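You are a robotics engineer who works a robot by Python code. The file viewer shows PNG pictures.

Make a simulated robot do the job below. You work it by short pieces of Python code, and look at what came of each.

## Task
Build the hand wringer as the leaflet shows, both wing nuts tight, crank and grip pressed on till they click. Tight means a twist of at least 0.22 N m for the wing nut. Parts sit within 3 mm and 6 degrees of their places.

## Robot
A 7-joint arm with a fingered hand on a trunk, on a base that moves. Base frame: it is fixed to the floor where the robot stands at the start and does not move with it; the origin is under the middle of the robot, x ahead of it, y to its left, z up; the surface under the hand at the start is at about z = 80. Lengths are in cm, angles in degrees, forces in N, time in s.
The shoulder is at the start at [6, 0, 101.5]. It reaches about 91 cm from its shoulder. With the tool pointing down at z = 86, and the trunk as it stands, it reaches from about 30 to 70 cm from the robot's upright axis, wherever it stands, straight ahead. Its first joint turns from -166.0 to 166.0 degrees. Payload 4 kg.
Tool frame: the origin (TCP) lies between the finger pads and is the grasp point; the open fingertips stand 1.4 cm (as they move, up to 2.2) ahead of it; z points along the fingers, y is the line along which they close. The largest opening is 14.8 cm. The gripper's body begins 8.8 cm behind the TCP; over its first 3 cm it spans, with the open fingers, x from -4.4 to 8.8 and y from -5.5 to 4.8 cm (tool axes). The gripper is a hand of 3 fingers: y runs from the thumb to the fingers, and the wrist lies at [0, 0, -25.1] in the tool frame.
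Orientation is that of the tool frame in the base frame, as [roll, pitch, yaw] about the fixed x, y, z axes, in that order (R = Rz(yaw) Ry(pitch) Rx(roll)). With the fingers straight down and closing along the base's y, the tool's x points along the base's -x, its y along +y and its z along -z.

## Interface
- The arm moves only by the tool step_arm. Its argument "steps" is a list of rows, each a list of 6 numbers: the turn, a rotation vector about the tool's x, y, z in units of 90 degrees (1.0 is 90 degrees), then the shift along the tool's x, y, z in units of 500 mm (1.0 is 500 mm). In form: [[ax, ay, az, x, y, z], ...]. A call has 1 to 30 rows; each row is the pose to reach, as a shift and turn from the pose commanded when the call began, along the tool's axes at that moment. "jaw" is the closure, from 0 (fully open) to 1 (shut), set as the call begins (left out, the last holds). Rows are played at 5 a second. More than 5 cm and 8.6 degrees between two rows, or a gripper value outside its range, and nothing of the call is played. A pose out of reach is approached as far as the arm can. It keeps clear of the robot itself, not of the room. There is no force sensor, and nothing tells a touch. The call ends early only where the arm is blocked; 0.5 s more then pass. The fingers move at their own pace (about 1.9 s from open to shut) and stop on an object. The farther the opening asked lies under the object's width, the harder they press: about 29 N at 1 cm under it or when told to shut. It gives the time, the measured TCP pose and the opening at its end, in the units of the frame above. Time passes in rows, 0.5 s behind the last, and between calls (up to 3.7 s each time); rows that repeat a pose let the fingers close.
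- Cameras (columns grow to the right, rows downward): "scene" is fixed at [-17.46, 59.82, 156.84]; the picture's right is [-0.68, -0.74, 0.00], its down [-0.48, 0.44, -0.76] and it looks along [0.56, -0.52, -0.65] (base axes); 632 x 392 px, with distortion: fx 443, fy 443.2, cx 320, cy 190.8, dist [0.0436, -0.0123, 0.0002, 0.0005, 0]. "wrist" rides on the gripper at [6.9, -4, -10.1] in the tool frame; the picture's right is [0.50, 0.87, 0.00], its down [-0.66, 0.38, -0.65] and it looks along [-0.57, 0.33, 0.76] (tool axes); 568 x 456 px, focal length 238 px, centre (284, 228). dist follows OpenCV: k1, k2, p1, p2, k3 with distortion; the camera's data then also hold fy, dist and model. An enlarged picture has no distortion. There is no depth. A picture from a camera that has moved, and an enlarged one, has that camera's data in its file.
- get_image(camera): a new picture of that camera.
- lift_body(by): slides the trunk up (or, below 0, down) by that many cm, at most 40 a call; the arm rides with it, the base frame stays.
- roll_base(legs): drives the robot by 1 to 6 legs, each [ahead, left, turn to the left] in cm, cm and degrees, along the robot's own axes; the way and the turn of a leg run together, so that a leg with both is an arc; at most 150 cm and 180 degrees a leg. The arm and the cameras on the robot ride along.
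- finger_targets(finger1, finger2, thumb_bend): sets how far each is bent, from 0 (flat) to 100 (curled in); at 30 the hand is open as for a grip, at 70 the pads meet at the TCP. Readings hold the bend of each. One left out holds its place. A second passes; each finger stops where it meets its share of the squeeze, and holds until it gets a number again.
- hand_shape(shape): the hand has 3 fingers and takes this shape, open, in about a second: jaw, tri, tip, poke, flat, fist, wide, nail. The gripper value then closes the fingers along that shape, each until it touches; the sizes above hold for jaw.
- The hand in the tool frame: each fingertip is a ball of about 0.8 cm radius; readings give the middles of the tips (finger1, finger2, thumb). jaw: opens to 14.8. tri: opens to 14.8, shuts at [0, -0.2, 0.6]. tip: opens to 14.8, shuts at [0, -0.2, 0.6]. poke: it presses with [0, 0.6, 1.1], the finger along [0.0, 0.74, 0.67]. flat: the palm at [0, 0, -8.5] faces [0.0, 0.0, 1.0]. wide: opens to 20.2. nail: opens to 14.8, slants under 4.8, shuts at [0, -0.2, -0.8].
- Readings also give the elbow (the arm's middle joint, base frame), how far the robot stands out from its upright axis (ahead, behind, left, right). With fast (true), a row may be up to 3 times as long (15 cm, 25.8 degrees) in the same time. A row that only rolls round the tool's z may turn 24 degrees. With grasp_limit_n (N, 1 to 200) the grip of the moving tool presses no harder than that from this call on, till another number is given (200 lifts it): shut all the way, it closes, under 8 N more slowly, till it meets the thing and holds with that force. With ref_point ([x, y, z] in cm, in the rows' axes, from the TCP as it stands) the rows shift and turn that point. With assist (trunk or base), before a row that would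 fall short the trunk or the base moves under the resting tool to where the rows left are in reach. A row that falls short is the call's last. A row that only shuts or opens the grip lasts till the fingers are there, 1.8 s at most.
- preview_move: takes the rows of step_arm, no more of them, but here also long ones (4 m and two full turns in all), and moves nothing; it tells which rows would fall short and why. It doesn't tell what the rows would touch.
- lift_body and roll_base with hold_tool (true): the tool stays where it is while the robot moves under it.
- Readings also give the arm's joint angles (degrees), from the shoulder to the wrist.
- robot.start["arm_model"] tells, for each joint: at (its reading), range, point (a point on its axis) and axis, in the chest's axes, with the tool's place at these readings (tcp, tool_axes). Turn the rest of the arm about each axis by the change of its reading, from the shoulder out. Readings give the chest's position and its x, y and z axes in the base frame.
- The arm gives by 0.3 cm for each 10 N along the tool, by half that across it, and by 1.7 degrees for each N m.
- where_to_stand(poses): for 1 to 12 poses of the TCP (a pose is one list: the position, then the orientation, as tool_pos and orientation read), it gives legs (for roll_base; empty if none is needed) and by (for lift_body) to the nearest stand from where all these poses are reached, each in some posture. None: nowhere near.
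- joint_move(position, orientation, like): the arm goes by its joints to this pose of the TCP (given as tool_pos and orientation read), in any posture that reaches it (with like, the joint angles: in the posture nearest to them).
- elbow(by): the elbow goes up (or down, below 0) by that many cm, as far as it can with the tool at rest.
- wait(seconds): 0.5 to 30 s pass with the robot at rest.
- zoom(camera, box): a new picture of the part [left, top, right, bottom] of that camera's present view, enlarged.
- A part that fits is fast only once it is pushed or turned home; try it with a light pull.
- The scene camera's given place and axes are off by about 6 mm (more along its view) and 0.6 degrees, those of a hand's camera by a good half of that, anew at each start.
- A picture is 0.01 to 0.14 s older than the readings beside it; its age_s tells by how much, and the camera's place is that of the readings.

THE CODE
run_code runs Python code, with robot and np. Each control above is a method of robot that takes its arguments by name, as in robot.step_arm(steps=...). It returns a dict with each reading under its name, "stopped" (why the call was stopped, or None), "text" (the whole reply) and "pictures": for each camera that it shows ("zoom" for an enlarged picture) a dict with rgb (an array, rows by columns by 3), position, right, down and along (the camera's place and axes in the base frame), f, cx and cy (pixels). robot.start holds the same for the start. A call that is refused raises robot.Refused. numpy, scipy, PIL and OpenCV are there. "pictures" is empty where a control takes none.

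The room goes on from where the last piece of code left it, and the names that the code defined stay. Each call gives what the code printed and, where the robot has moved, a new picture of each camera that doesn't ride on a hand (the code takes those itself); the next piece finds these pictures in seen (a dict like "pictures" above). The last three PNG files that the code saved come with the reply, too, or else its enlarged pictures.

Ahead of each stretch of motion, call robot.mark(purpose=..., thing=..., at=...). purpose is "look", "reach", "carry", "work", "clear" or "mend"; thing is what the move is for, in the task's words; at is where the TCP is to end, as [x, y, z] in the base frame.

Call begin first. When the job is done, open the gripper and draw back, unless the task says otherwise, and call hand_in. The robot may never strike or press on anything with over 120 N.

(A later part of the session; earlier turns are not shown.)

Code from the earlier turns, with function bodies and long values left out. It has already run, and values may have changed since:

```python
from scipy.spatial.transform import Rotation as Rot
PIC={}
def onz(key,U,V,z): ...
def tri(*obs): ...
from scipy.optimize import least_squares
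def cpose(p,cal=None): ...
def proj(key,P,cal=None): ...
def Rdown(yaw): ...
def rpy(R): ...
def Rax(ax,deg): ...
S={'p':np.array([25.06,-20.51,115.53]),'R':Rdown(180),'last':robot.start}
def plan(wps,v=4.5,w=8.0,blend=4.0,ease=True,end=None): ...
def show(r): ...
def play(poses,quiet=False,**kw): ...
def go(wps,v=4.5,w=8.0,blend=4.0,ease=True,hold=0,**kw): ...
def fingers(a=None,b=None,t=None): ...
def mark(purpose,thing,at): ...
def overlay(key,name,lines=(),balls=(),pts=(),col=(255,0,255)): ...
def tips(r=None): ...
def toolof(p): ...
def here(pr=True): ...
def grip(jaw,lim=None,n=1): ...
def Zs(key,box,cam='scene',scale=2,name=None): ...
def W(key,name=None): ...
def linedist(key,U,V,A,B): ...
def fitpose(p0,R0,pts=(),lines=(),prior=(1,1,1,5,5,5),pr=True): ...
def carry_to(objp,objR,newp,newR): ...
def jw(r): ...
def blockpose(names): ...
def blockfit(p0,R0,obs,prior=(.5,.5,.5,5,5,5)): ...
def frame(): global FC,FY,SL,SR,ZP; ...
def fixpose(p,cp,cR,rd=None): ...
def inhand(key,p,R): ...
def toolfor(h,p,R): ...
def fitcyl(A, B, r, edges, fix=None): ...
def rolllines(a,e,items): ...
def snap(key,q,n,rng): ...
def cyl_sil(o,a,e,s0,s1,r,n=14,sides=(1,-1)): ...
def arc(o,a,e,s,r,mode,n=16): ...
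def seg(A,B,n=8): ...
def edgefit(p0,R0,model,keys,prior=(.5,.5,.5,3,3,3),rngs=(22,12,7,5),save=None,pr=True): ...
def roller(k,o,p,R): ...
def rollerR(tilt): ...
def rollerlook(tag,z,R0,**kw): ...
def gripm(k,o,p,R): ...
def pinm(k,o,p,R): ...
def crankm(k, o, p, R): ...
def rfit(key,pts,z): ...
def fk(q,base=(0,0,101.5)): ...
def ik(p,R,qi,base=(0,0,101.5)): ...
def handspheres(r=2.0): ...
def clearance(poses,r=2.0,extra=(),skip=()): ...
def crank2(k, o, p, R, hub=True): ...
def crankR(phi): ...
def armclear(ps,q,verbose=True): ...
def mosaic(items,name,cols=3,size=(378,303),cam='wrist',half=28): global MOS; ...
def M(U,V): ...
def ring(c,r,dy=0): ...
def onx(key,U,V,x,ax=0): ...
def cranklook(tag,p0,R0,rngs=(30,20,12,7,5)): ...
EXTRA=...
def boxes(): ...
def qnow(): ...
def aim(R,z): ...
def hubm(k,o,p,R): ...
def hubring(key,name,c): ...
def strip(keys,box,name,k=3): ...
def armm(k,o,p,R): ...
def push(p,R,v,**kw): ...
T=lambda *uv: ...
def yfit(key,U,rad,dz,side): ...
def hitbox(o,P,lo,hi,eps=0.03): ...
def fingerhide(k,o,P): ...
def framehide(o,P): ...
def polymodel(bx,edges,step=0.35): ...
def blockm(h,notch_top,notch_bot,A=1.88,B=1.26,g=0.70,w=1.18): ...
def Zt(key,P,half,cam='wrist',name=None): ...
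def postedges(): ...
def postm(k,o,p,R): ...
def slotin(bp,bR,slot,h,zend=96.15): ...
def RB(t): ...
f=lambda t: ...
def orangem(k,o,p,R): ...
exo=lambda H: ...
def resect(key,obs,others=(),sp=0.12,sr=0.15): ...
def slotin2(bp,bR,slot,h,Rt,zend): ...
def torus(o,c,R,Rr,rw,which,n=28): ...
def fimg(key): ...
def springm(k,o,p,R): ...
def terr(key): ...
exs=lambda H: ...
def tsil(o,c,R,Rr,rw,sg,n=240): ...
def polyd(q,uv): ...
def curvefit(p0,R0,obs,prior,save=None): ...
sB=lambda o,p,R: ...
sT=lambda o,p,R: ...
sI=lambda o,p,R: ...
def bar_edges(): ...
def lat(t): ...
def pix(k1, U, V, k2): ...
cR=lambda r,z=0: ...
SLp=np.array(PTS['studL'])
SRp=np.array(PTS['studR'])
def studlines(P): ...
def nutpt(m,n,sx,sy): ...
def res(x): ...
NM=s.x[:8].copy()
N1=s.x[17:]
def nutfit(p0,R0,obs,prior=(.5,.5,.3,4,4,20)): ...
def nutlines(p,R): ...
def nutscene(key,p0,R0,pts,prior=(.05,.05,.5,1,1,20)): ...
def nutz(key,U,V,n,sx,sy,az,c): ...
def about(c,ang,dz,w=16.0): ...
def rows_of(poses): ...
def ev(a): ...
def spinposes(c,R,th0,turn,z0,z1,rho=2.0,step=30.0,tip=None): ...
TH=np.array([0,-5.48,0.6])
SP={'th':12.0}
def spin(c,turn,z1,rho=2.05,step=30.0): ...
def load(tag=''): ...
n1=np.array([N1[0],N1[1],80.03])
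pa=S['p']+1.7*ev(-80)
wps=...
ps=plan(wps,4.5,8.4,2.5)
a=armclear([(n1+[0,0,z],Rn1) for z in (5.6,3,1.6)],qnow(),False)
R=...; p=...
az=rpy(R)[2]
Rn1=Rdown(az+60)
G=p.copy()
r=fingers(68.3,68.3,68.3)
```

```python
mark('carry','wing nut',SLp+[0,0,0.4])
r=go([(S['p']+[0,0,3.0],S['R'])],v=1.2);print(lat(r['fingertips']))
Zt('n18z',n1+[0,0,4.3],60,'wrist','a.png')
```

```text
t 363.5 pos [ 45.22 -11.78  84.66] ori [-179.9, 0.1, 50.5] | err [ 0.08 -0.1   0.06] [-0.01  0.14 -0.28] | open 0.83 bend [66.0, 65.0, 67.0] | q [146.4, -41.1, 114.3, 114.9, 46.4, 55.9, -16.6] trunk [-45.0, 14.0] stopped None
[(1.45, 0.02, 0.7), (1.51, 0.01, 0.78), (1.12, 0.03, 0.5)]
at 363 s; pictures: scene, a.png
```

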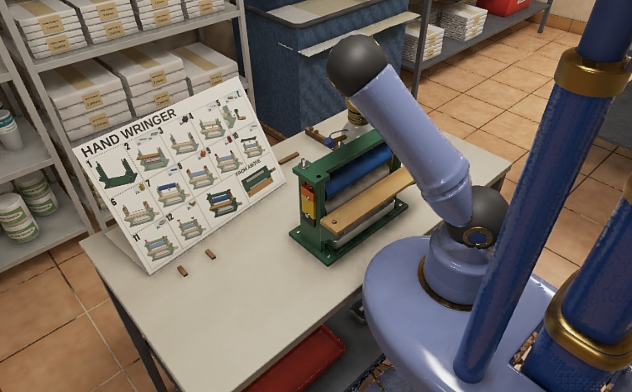

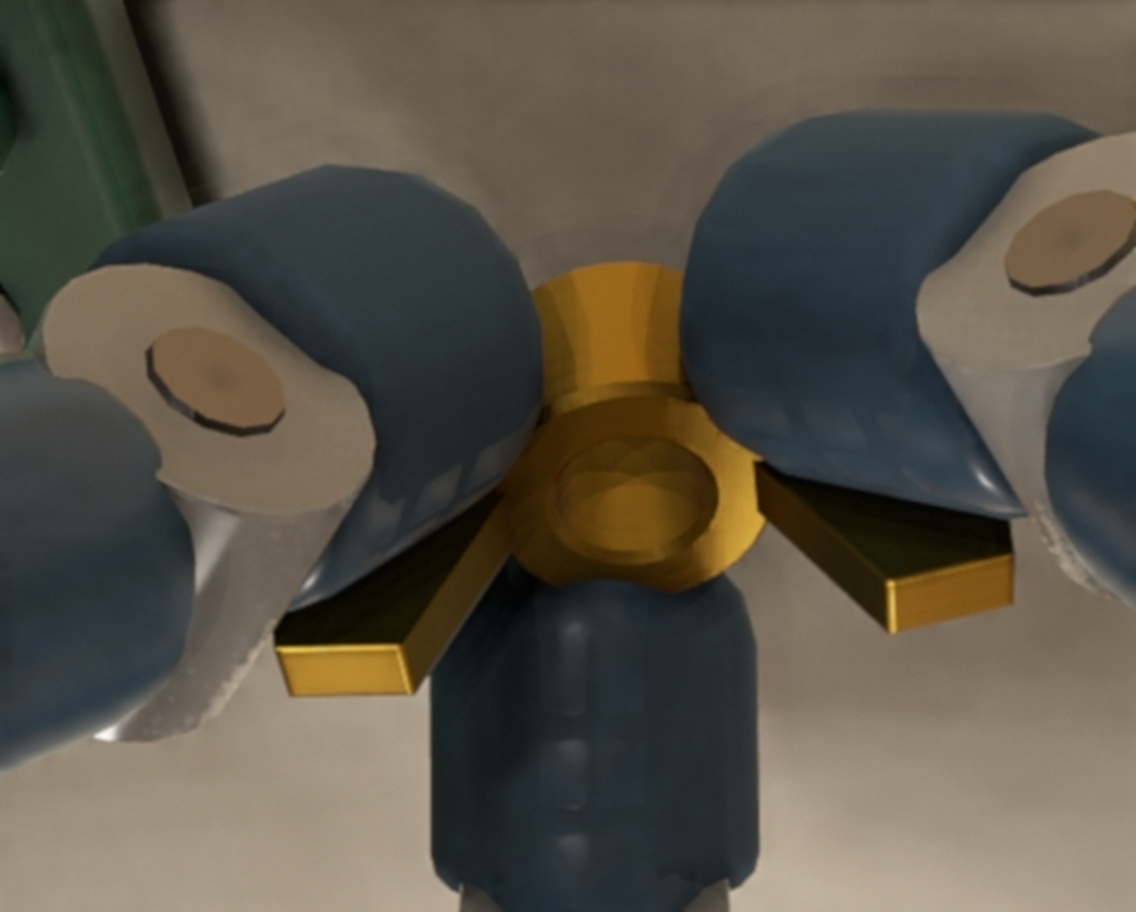

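```python
def nutfit2(p0,R0,obs,rims,prior):
    # corner points plus points on the hub's lower rim
    pose=lambda x:(np.array(p0,float)+x[:3],Rot.from_rotvec(np.radians(x[3:])).as_matrix()@R0)
    def res(x):
        p,R=pose(x);out=[]
        for k,L in obs:
            o,_=cpose(PIC[k]);s=max(2,0.02*PIC[k]['f']*PIC[k]['scale']/np.linalg.norm(p-o))
            for n,sx,sy,U,V in L: out+=list((proj(k,p+R@nutpt(NM,n,sx,sy))-[U,V])/s)
        for k,uvs in rims:
            o,_=cpose(PIC[k]);s=max(2,0.02*PIC[k]['f']*PIC[k]['scale']/np.linalg.norm(p-o));q=proj(k,cR(0.81,0.05)(None,p,R));out+=[polyd(q,np.array(uv,float))/s for uv in uvs]
        return np.concatenate([out,x/np.array(prior)])
    s=least_squares(res,np.zeros(6));p,R=pose(s.x);print('pos',p,'rpy',rpy(R),'sd',np.sqrt(np.diag(np.linalg.pinv(s.jac.T@s.jac))),'res',np.abs(s.fun[:-6]).max().round(1));return p,R
p,R=nutfit2(G+[0,0,1.4],Rax([0,0,1],-6),[('n18z',[('C',-1,1,277,647),('C',-1,-1,290,697),('D',-1,1,403,644),('D',-1,-1,415,695),('D',1,1,889,581),('D',1,-1,891,634),('C',1,1,1014,552),('C',1,-1,1014,603),('B',1,1,1009,520),('O',0,0,637,499)])],[('n18z',[(620,262),(560,273),(680,272)])],(.7,.7,.4,10,10,15))
HN=inhand('n18z',p,R);print(HN[0],HN[1].round(3));print((np.array(PIC['n18z']['tips'])-HN[0])@HN[1])
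overlay('n18z','a.png',lines=nutlines(p,R))
RN=Rax([0,0,1],rpy(R)[2]+60)
tp,tR=toolfor(HN,SLp+[0,0,0.7],RN);print(tp,rpy(tR))
wps=[(np.array([46,-10,99]),Rdown(62)),(np.array([43.5,2,108.5]),Rdown(88)),(tp+[0.4,-0.8,2.0],tR),(tp,tR,1.2)]
ps=plan(wps,3.5,8,3.0)
exn=[(HN[0]+HN[1]@np.array(q),rr) for q,rr in (((0,0,0.6),0.9),((1.6,0,1.6),0.7),((-1.6,0,1.6),0.7))]
clearance(ps[:-2],1.6,exn)
r=robot.preview_move(steps=rows_of(ps));print(len(ps),r['text'][:60])
a=armclear(ps,qnow(),False);print(min(x[2] for x in a),a[-1])
```

```text
pos [ 45.22 -11.94  83.09] rpy [ 2.02  5.42 -7.96] sd [0.02 0.03 0.03 0.55 0.71 0.69] res 24.2
[-0.09  0.13  1.5 ] [[ 0.52  0.85  0.02]
 [ 0.85 -0.52  0.1 ]
 [ 0.09 -0.04 -0.99]]
[[ 1.14  0.86  0.88]
 [-0.17 -1.34  0.75]
 [-1.09  0.79  0.87]]
[ 37.37  13.07 106.21] [174.39  -1.03 110.73]
{'studL': (1.9, 12), 'cheekR': (1.7, 0), 'roller': (3.4, 0), 'yelR': (3.3, 0), 'blue2': (2.8, 0), 'postsprings': (3.9, 0), 'topbar': (3.4, 1), 'padL': (3.7, 12), 'padR': (1.8, 0), 'tray': (3.1, 0)} 13
15 every row is in reach
fingertips at the last pose, as now be
7.8 (array([ 65., -28.,  64., 111.,  29.,  78., -29.]), np.float64(0.0), np.float64(16.2), array([  3.,  14., 132.]), array([ 35.,  12., 131.]))
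at 363 s; pictures: scene, a.png
```

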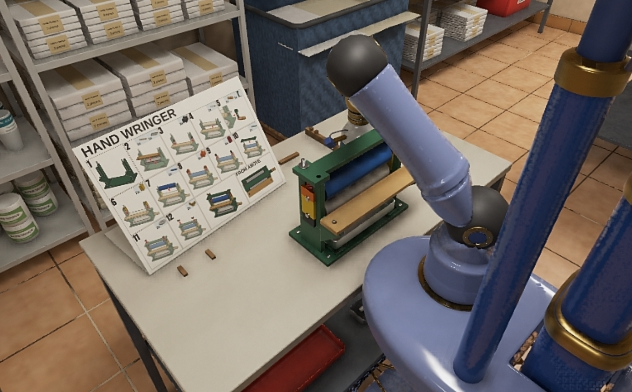

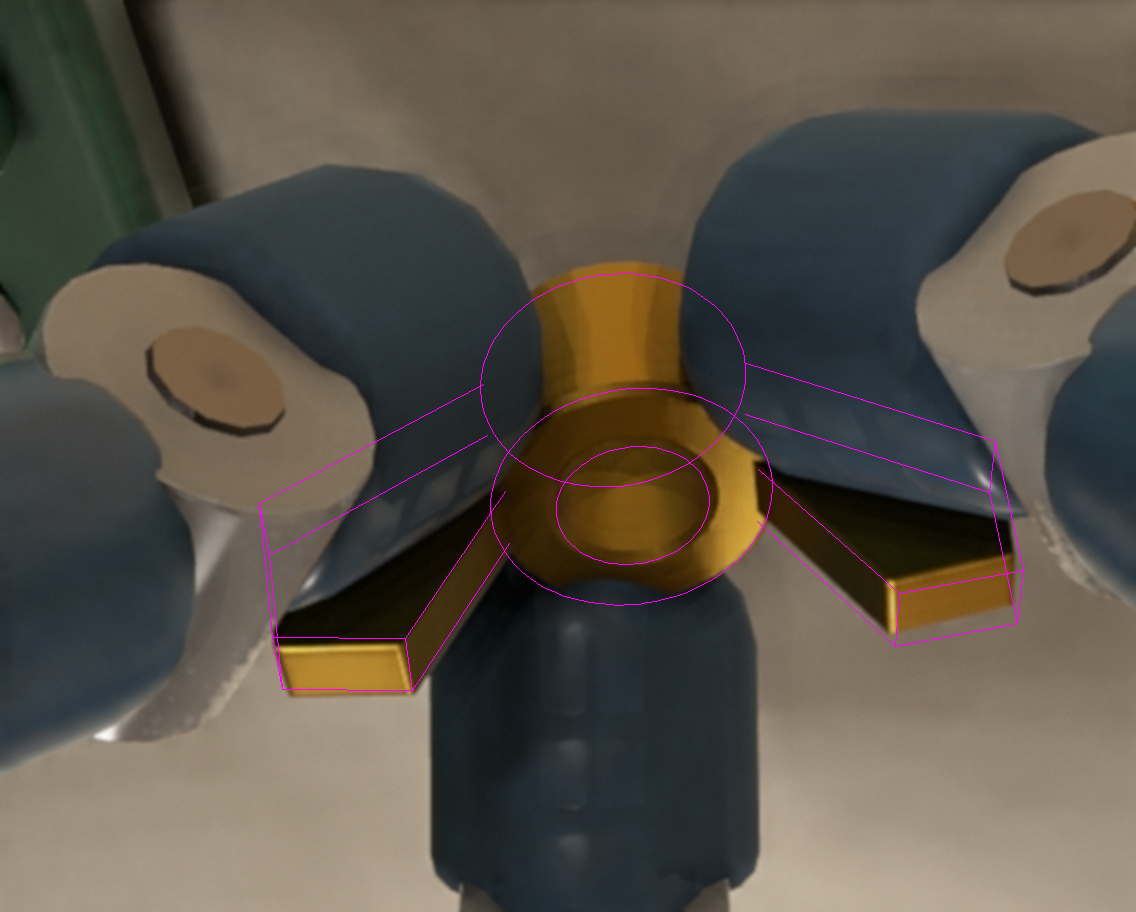

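```python
p,R=nutfit2(G+[0,0,1.4],Rax([0,0,1],-6),[('n18z',[('C',-1,1,277,647),('C',-1,-1,290,697),('D',-1,1,403,644),('D',-1,-1,415,695),('D',1,1,889,581),('D',1,-1,891,634),('C',1,1,1014,552),('C',1,-1,1014,603),('O',0,0,637,497)])],[('n18z',[(620,262),(560,273),(680,272)])],(.7,.7,.4,10,10,15))
HN=inhand('n18z',p,R);print(HN[0],HN[1].round(3));print((np.array(PIC['n18z']['tips'])-HN[0])@HN[1])
assert abs(HN[1][2,2])>0.99
RN=Rax([0,0,1],rpy(R)[2]+58)
tp,tR=toolfor(HN,SLp+[0,0,0.7],RN);print(tp,rpy(tR))
wps=[(np.array([46,-10,99]),Rdown(62)),(np.array([43.5,2,108.5]),Rdown(88)),(tp+[0.4,-0.8,2.0],tR),(tp,tR,1.2)]
ps=plan(wps,3.5,8,3.0)
r=robot.preview_move(steps=rows_of(ps));assert 'every row' in r['text']
r=play(ps);print(lat(r['fingertips']),r["joints allow a turn about the tool's z of"],r['elbow'])
Zt('n19z',SLp+[0,0,0.8],75,'wrist','a.png')
Zt('n19s',SLp+[0,0,0.8],18,'scene','b.png')
print(terr('n19z'))
```

```text
pos [ 45.26 -11.91  82.97] rpy [ 5.21  3.21 -3.  ] sd [0.03 0.03 0.03 0.62 0.89 0.91] res 1.0
[-0.04  0.15  1.63] [[ 0.59  0.8  -0.04]
 [ 0.8  -0.59  0.1 ]
 [ 0.05 -0.09 -0.99]]
[[ 1.2   0.78  0.92]
 [-0.31 -1.3   0.95]
 [-1.03  0.9   0.99]]
[ 37.32  13.11 106.33] [174.4    2.36 108.61]
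t 366.9 pos [ 37.33  12.97 106.3 ] ori [174.4, 2.3, 108.5] | err [ 0.01 -0.14 -0.03] [ 0.06  0.02 -0.11] | open 0.81 bend [66.0, 65.0, 68.0] | q [60.6, -26.7, 63.6, 111.0, 23.8, 76.3, -21.6] trunk [-45.0, 14.0] stopped None
[(1.59, 0.06, 0.71), (1.51, 0.01, 0.78), (1.14, -0.05, 0.67)] [230.0, -10.0] [1.96, 13.42, 132.31]
[ 0.   -0.09 -0.07]
at 367 s; pictures: scene, a.png, b.png
```

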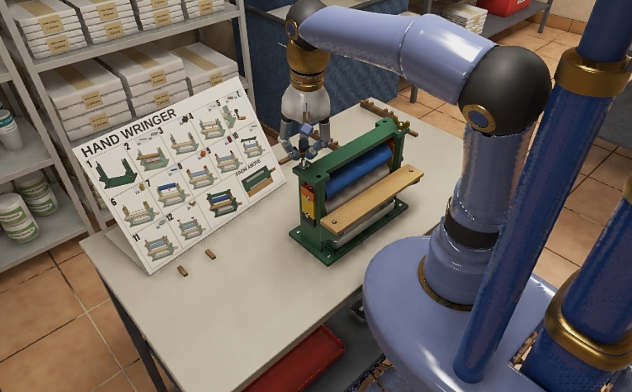

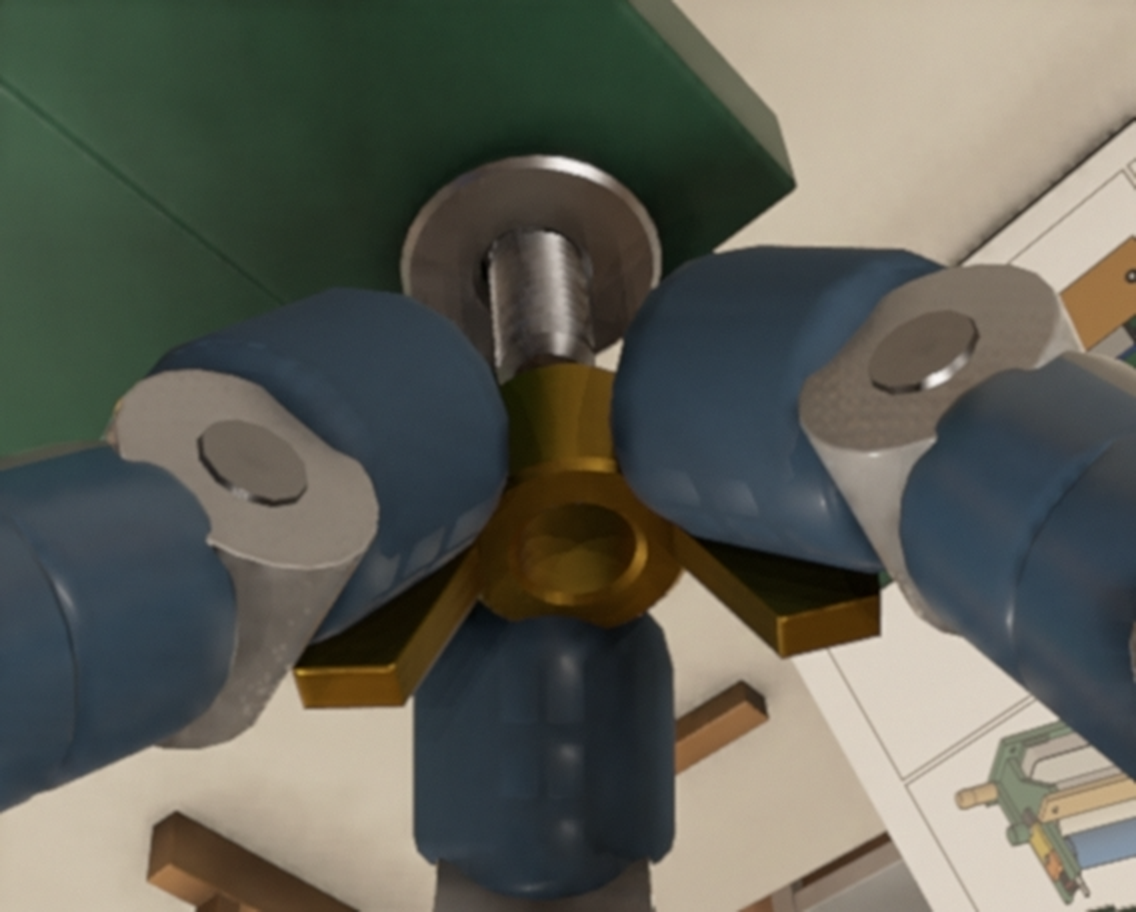

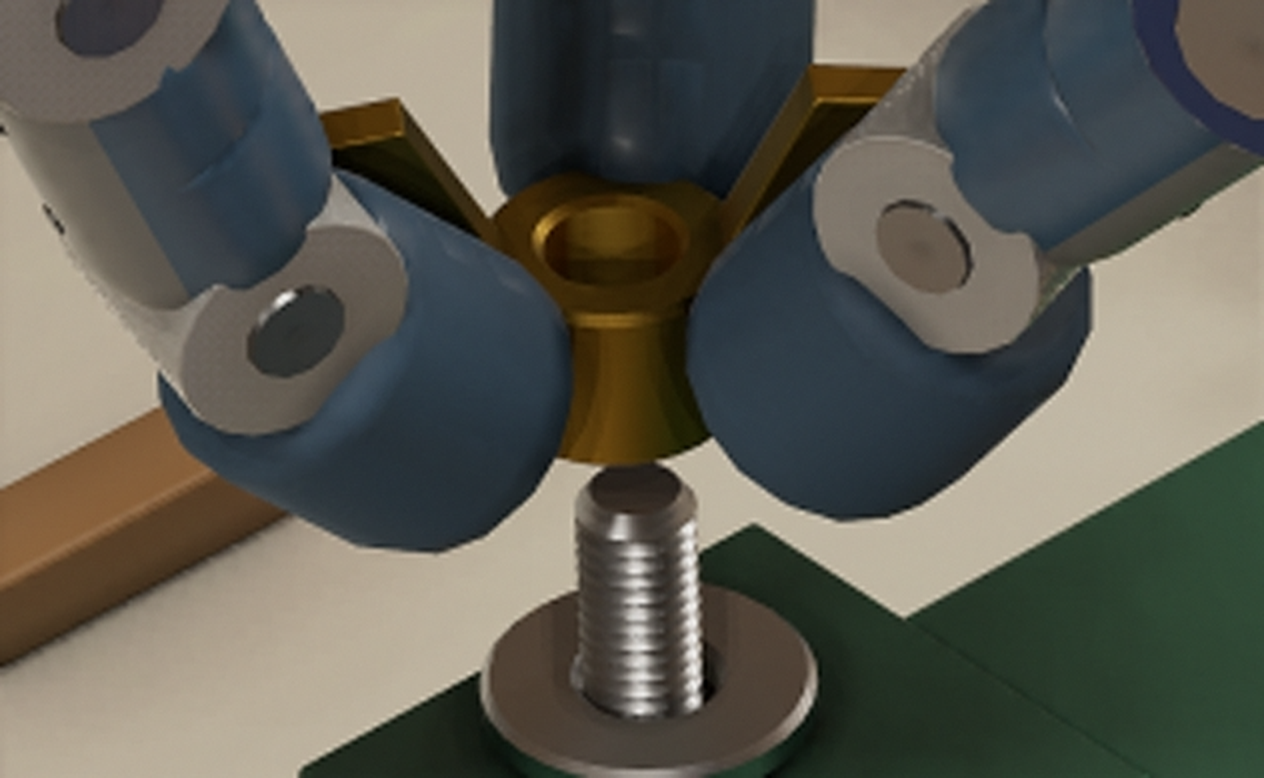

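```python
print(proj('n19s',SLp),(635,487))
wc=onz('n19s',649,681,102.47);print('washer centre',wc)
o,_=cpose(PIC['n19z']);e=(SLp-o)*[1,1,0];e/=np.linalg.norm(e)
bc=onz('n19s',299,772,102.22);print('bar corner',bc,proj('n19z',bc),(796,185),proj('n19z',wc-1.04*e),proj('n19z',np.array([*(SLp-0.41*e)[:2],102.5])))
eL=np.array([-e[1],e[0],0])
resect('n19z',[(wc-1.04*e,532,168),(bc,795,185),(wc+1.1*eL-[0,0,0.06],661,255) if proj('n19z',wc+1.1*eL)[0]>540 else (wc-1.1*eL-[0,0,0.06],661,255)])
tpp,tRR=PIC['n19z']['tool']
p,R=nutfit2(tpp+tRR@HN[0],tRR@HN[1],[('n19z',[('C',-1,1,293,668),('C',-1,-1,304,709),('D',-1,1,394,666),('D',-1,-1,404,707),('D',1,1,780,616),('D',1,-1,782,657),('C',1,1,880,593),('C',1,-1,880,634),('O',0,0,581,552)]),('n19s',[('D',1,1,403,134),('D',1,-1,398,98),('D',-1,1,816,99),('D',-1,-1,810,64),('O',0,0,610,241)])],[('n19z',[(565,364),(520,373),(605,370)]),('n19s',[(620,465),(560,457),(700,442)])],(.3,.3,.2,5,5,10))
print('off',p-SLp,'axis',R[:,2],'pred',tpp+tRR@HN[0]-SLp)
overlay('n19s','a.png',lines=nutlines(p,R));overlay('n19z','b.png',lines=nutlines(p,R)+studlines(SLp))
```

```text
[635.44 488.82] (635, 487)
washer centre [ 37.64  13.06 102.47]
bar corner [ 38.71  15.14 102.22] [804.24 187.97] (796, 185) [525.92 166.18] [538.78 231.17]
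dp [-0.05  0.05  0.11  0.02 -0.02  0.  ] [-2.2 -0.5  1.6  0.9  0.6 -0.4]
pos [ 37.76  13.07 104.7 ] rpy [-0.73  0.2  54.61] sd [0.02 0.02 0.02 0.55 0.54 0.68] res 2.7
off [ 0.11 -0.03  0.67] axis [-0.01  0.01  1.  ] pred [ 0.   -0.09  0.63]
at 367 s; pictures: a.png, b.png
```

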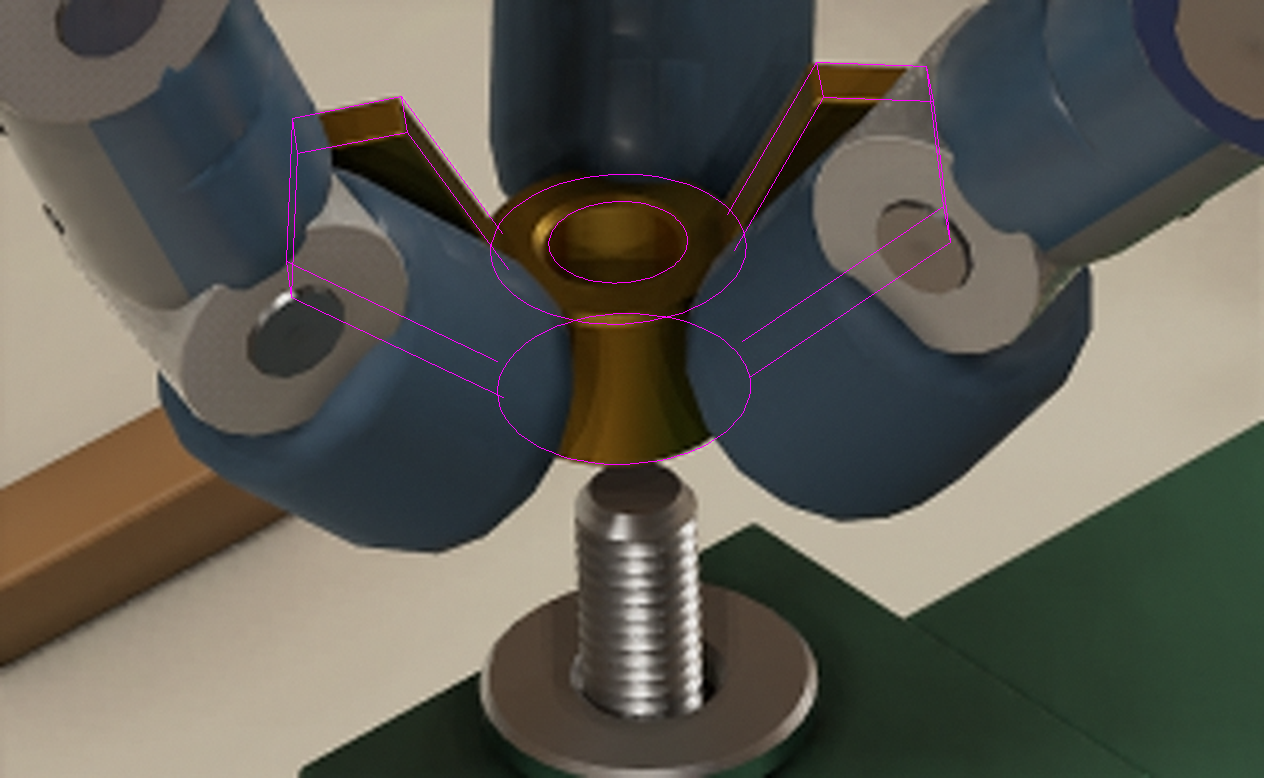

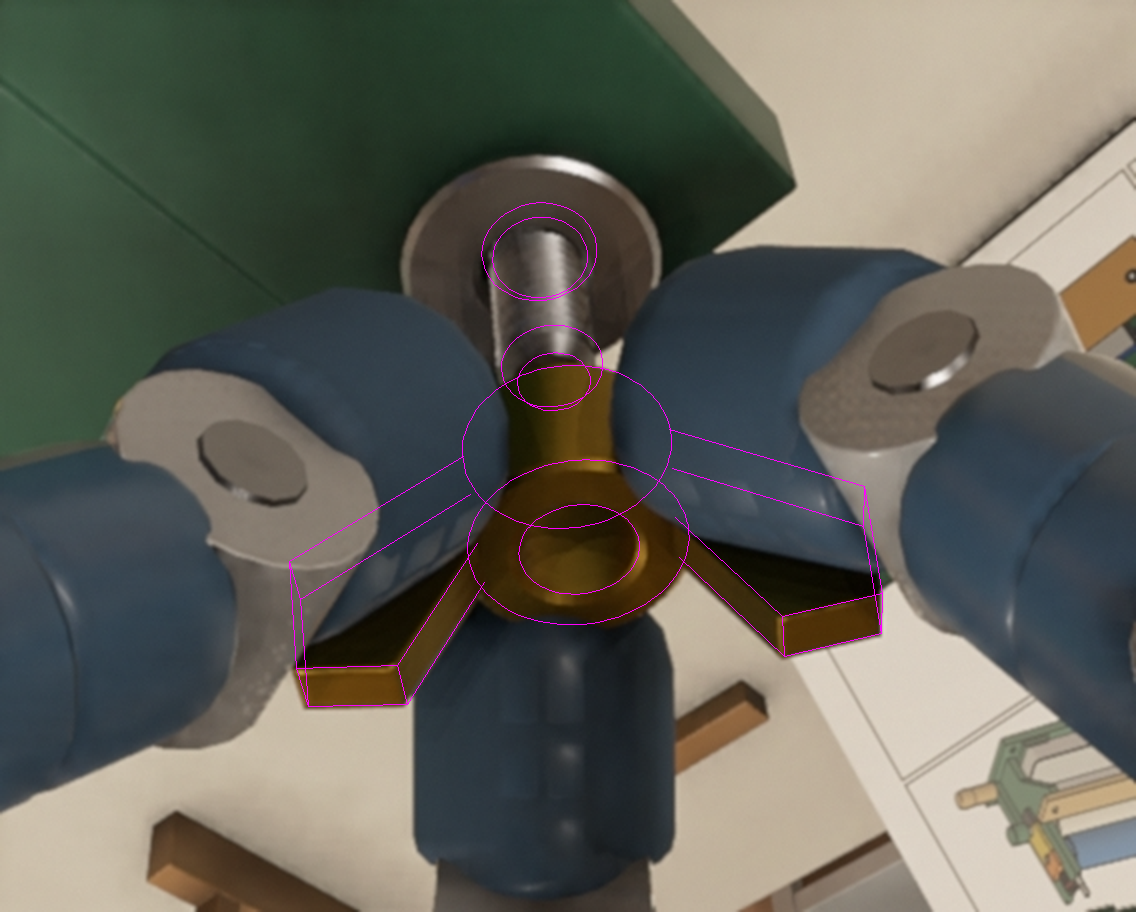

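```python
p1=S['p']+[-0.11,0.0,-0.4]
r=go([(p1,S['R']),(p1+[0,0,-0.65],S['R'])],v=0.25,blend=0.05,ease=False);print(lat(r['fingertips']))
Zt('n20z',SLp+[0,0,0.4],75,'wrist','a.png')
Zt('n20s',SLp+[0,0,0.8],18,'scene','b.png')
```

```text
t 368.4 pos [ 37.15  13.11 105.25] ori [174.3, 2.3, 108.5] | err [-0.06 -0.   -0.03] [ 0.09 -0.07 -0.11] | open 0.81 bend [66.0, 65.0, 68.0] | q [60.3, -26.7, 64.1, 112.8, 24.0, 74.5, -21.7] trunk [-45.0, 14.0] stopped None
[(1.59, 0.06, 0.71), (1.51, 0.01, 0.78), (1.14, -0.05, 0.67)]
at 368 s; pictures: scene, a.png, b.png
```

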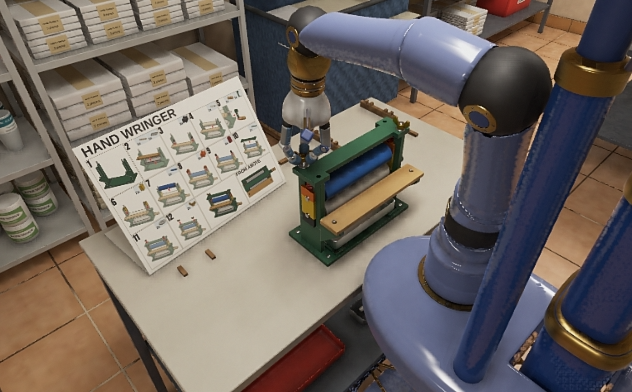

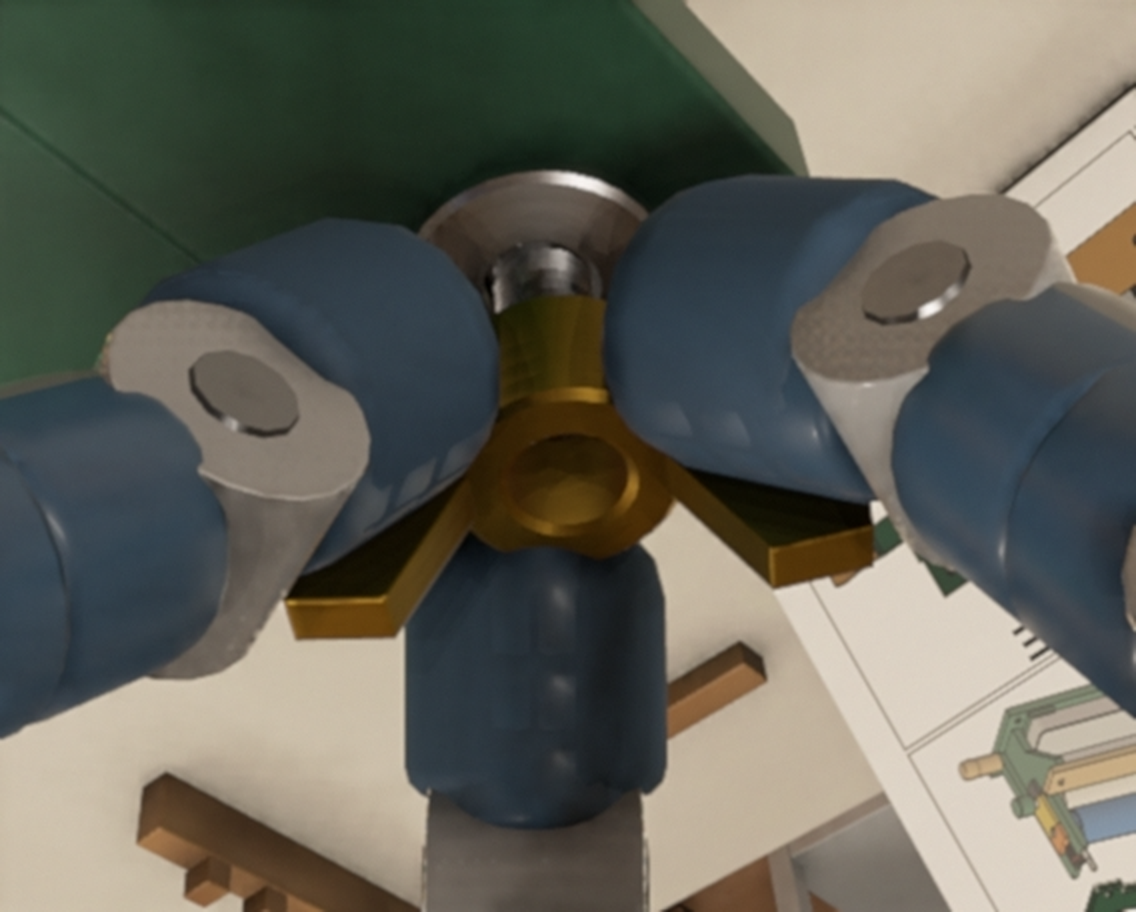

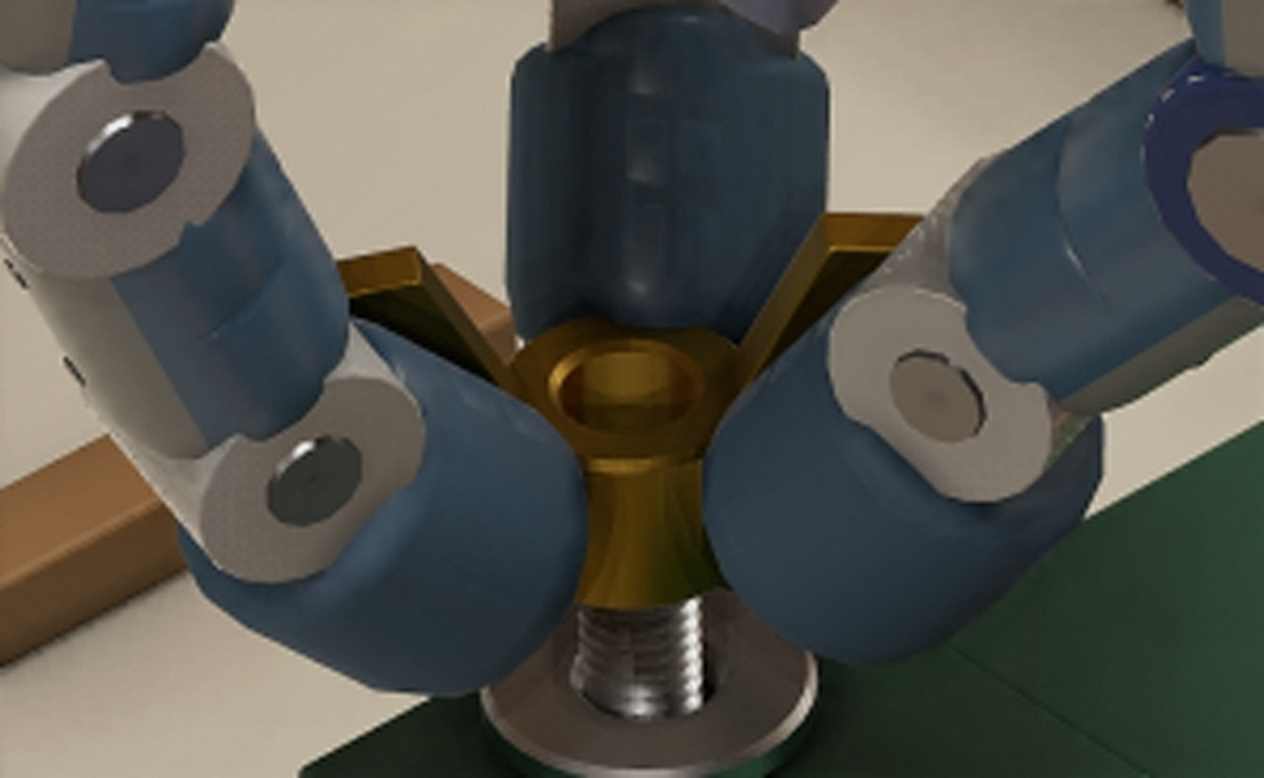

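```python
r=go([(S['p']+[0.02,0,-0.85],S['R'])],v=0.3,ease=False);print(lat(r['fingertips']))
Zt('n21s',SLp+[0,0,0.8],18,'scene','c.png')
ps=about(SLp,-123.5,-0.04)
r=robot.preview_move(steps=rows_of(ps));print(len(ps),r['text'][:30]);assert 'every row' in r['text']
a=armclear(ps,qnow(),False);print(min(x[2] for x in a),a[-1][0])
mark('work','wing nut',ps[-1][0])
r=play(ps,fast=True);print(lat(r['fingertips']),r["joints allow a turn about the tool's z of"])
Zt('n22z',SLp+[0,0,0.0],75,'wrist','a.png')
Zt('n22s',SLp+[0,0,0.8],18,'scene','b.png')
```

```text
t 369.2 pos [ 37.11  13.07 104.49] ori [174.3, 2.3, 108.5] | err [-0.12 -0.04  0.06] [ 0.09 -0.07 -0.11] | open 0.79 bend [66.0, 65.0, 68.0] | q [60.5, -26.5, 64.8, 113.8, 24.1, 73.1, -21.6] trunk [-45.0, 14.0] stopped None
[(1.59, 0.06, 0.71), (1.51, 0.01, 0.78), (1.14, -0.05, 0.67)]
9 every row is in reach
fingerti
16.2 [ 92. -57.  66. 104.  46. 102.  76.]
t 371.3 pos [ 37.89  13.4  104.35] ori [174.4, 2.2, -14.8] | err [ 0.01 -0.05 -0.04] [-0.04 -0.16  0.09] | open 0.62 bend [67.0, 64.0, 68.0] | q [91.2, -55.5, 67.7, 104.4, 44.4, 100.3, 77.7] trunk [-45.0, 14.0] stopped None
[(1.32, -0.2, 0.74), (1.64, -0.06, 0.8), (1.21, 0.0, 0.6)] [100.0, -300.0]
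at 371 s; pictures: scene, c.png, a.png, b.png
```

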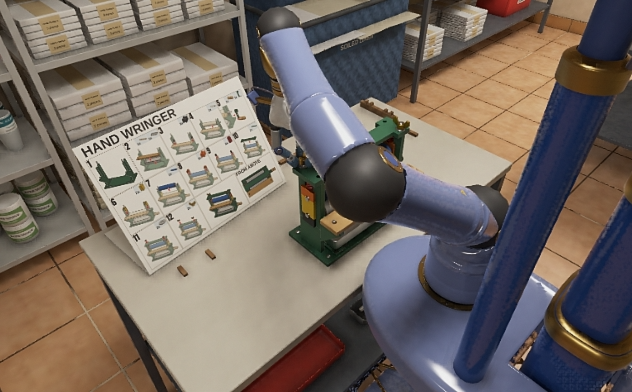

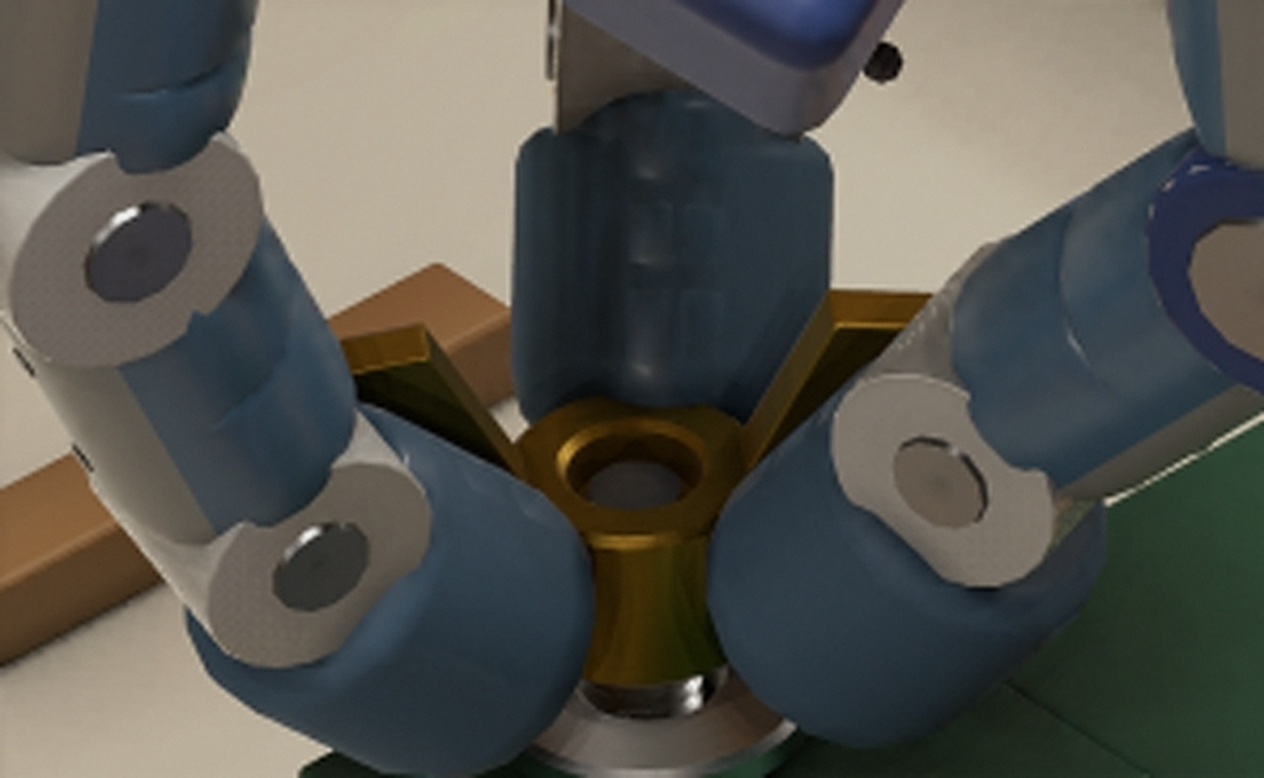

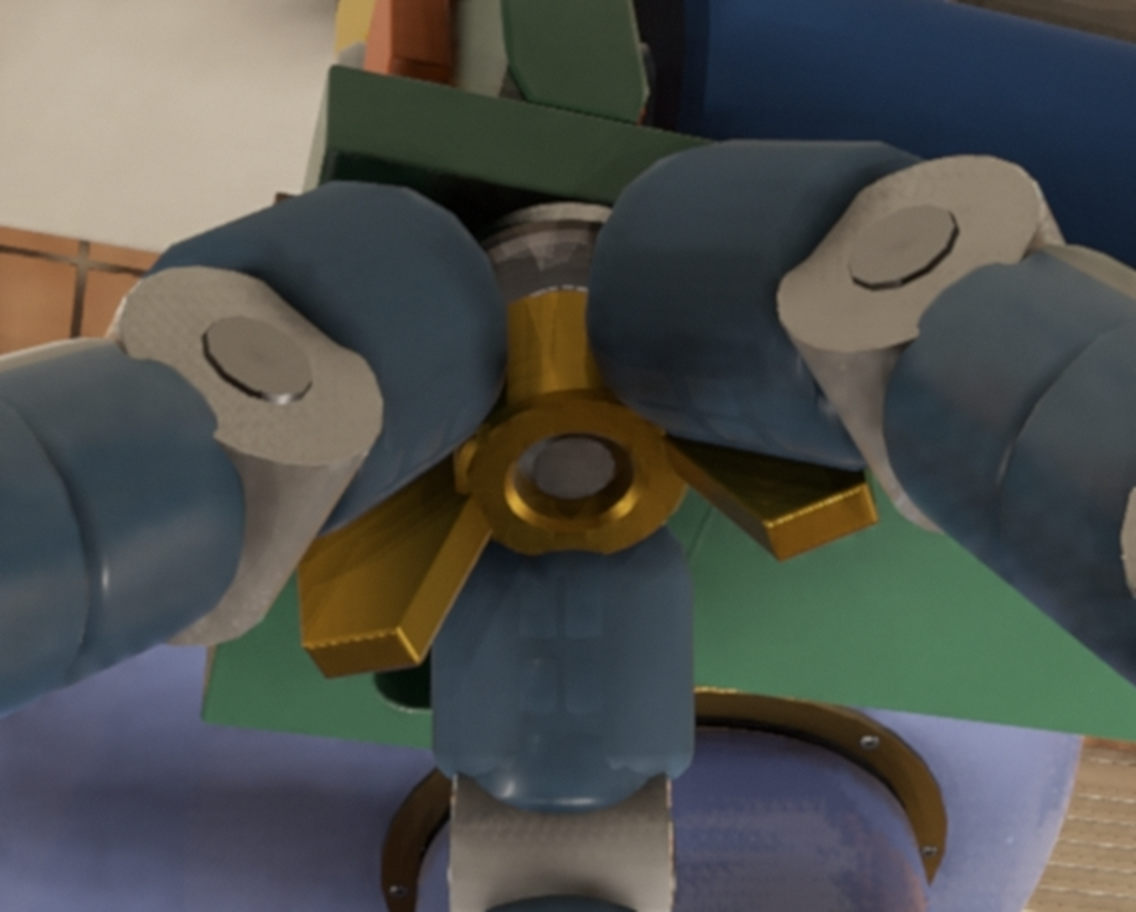

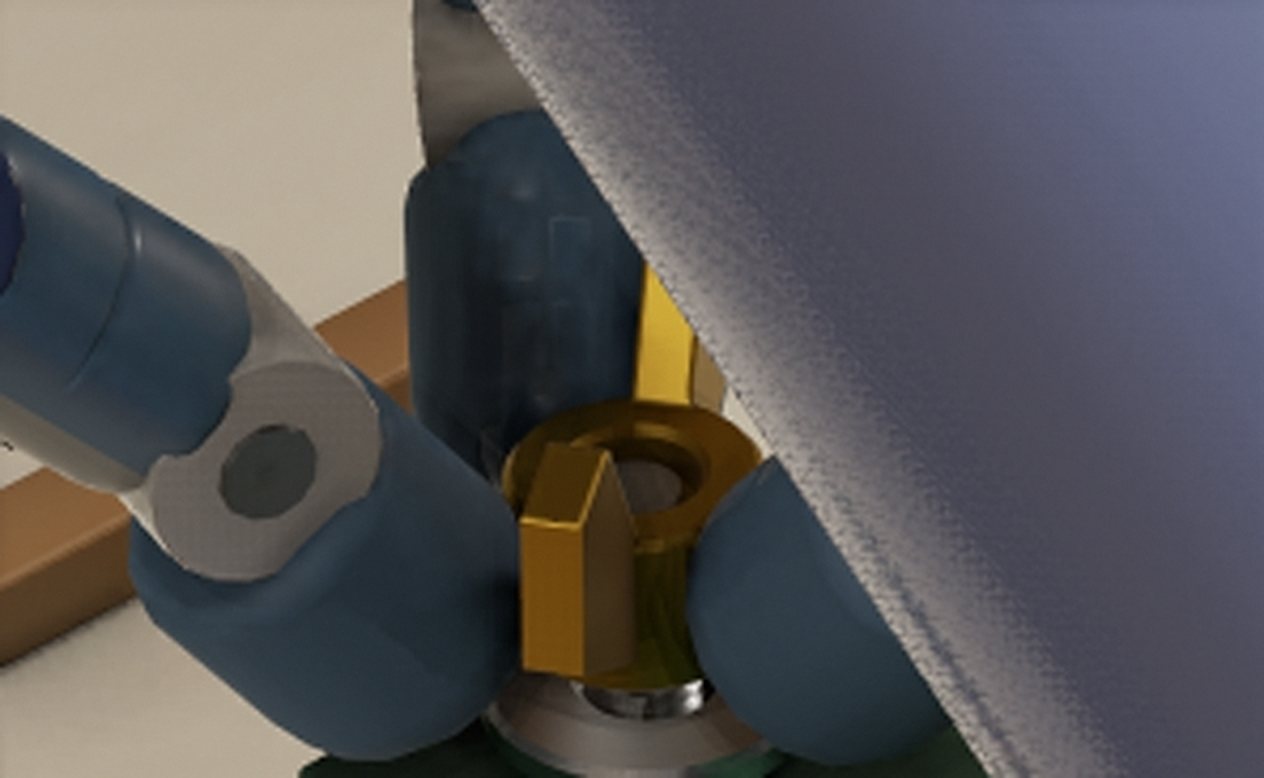

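```python
print('before turn',nutz('n21s',429,361,'D',1,1,54.6,SLp),nutz('n21s',835,326,'D',-1,1,54.6,SLp))
p22,R22=nutfit(SLp+[0,0,-1.05],Rax([0,0,1],-57),[('n22s',[('C',-1,1,521,518),('C',-1,-1,584,525),('D',-1,1,549,444),('D',-1,-1,611,451),('B',-1,1,523,668),('B',-1,-1,584,677)])],(.02,.02,.5,.3,.3,10))
print(tips()-SLp)
Rs=Rdown(-15);TH=np.array([0,-5.3,0.6])
th0=75.0
p_start=np.array([SLp[0],SLp[1],104.5])+2.15*ev(th0)-Rs@TH
lead=[(S['p'],S['R'])]+plan([(p_start,Rs)],v=0.8,w=2,ease=False)
sp1=spinposes(SLp,Rs,th0,720,104.5,104.3,2.05)
ps=lead+sp1;print(len(lead),len(ps),S['p'],p_start)
r=robot.preview_move(steps=rows_of(ps));print(r['text'][:100])
a=armclear(ps,qnow(),False);print(min(x[2] for x in a),a[-1][0])
clearance(sp1,5.2)
```

```text
before turn 102.98721686915427 103.00150967436096
pos [ 37.64  13.1  102.98] rpy [  0.03   0.02 -55.47] delta [-0.   -0.   -0.01  0.04 -0.01  1.53] sd [0.02 0.02 0.03 0.29 0.29 0.75] 
 res [ 0.2  0.2 -0.3  0.4  0.  -0.2 -0.4 -0.1  0.3  0.   0.  -0.2]
[[ 1.27 -0.56 -0.42]
 [-1.37 -0.26 -0.34]
 [ 0.51  1.41 -0.4 ]]
6 30 [ 37.88  13.45 104.39] [ 36.83  10.06 105.1 ]
every row is in reach
fingertips at the last pose, as now bent (base frame): [[37.9, 9.1, 104.2], [3
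16.2 [ 90. -53.  62. 112.  45.  97.  71.]
{'cheekL': (2.4, 19), 'studL': (0.6, 21), 'postsprings': (2.5, 21), 'topbar': (1.2, 17), 'padL': (1.2, 23)} 24
at 371 s; pictures: scene
```

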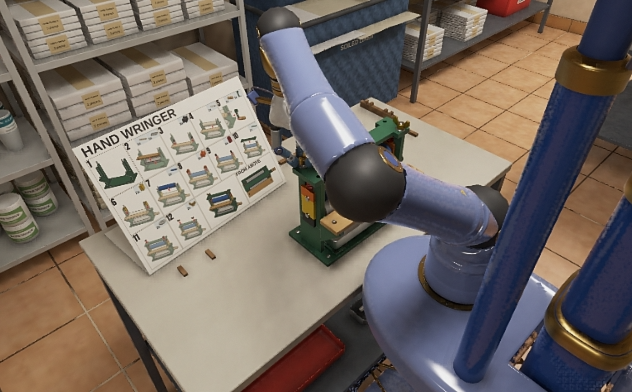

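```python
mark('work','wing nut',ps[-1][0])
r=play(ps,jaw=1-8.8/14.8,grasp_limit_n=30);print(lat(r['fingertips']),tips()[2]-SLp)
SP['th']=th0-720
Zt('n23z',SLp+[0,0,0.0],90,'wrist','a.png')
Zt('n23s',SLp+[0,0,0.3],18,'scene','b.png')
```

```text
t 379.1 pos [ 36.83  10.04 104.9 ] ori [179.8, 0.1, -14.9] | err [0.03 0.07 0.  ] [-0.17  0.15  0.1 ] | open 9.03 bend [46.0, 46.0, 45.0] | q [89.1, -51.8, 62.0, 111.6, 44.1, 96.7, 71.5] trunk [-45.0, 14.0] stopped None
[(5.24, 0.02, 0.51), (5.23, -0.0, 0.64), (5.52, -0.01, 0.52)] [0.59 2.27 0.33]
at 379 s; pictures: scene, a.png, b.png
```

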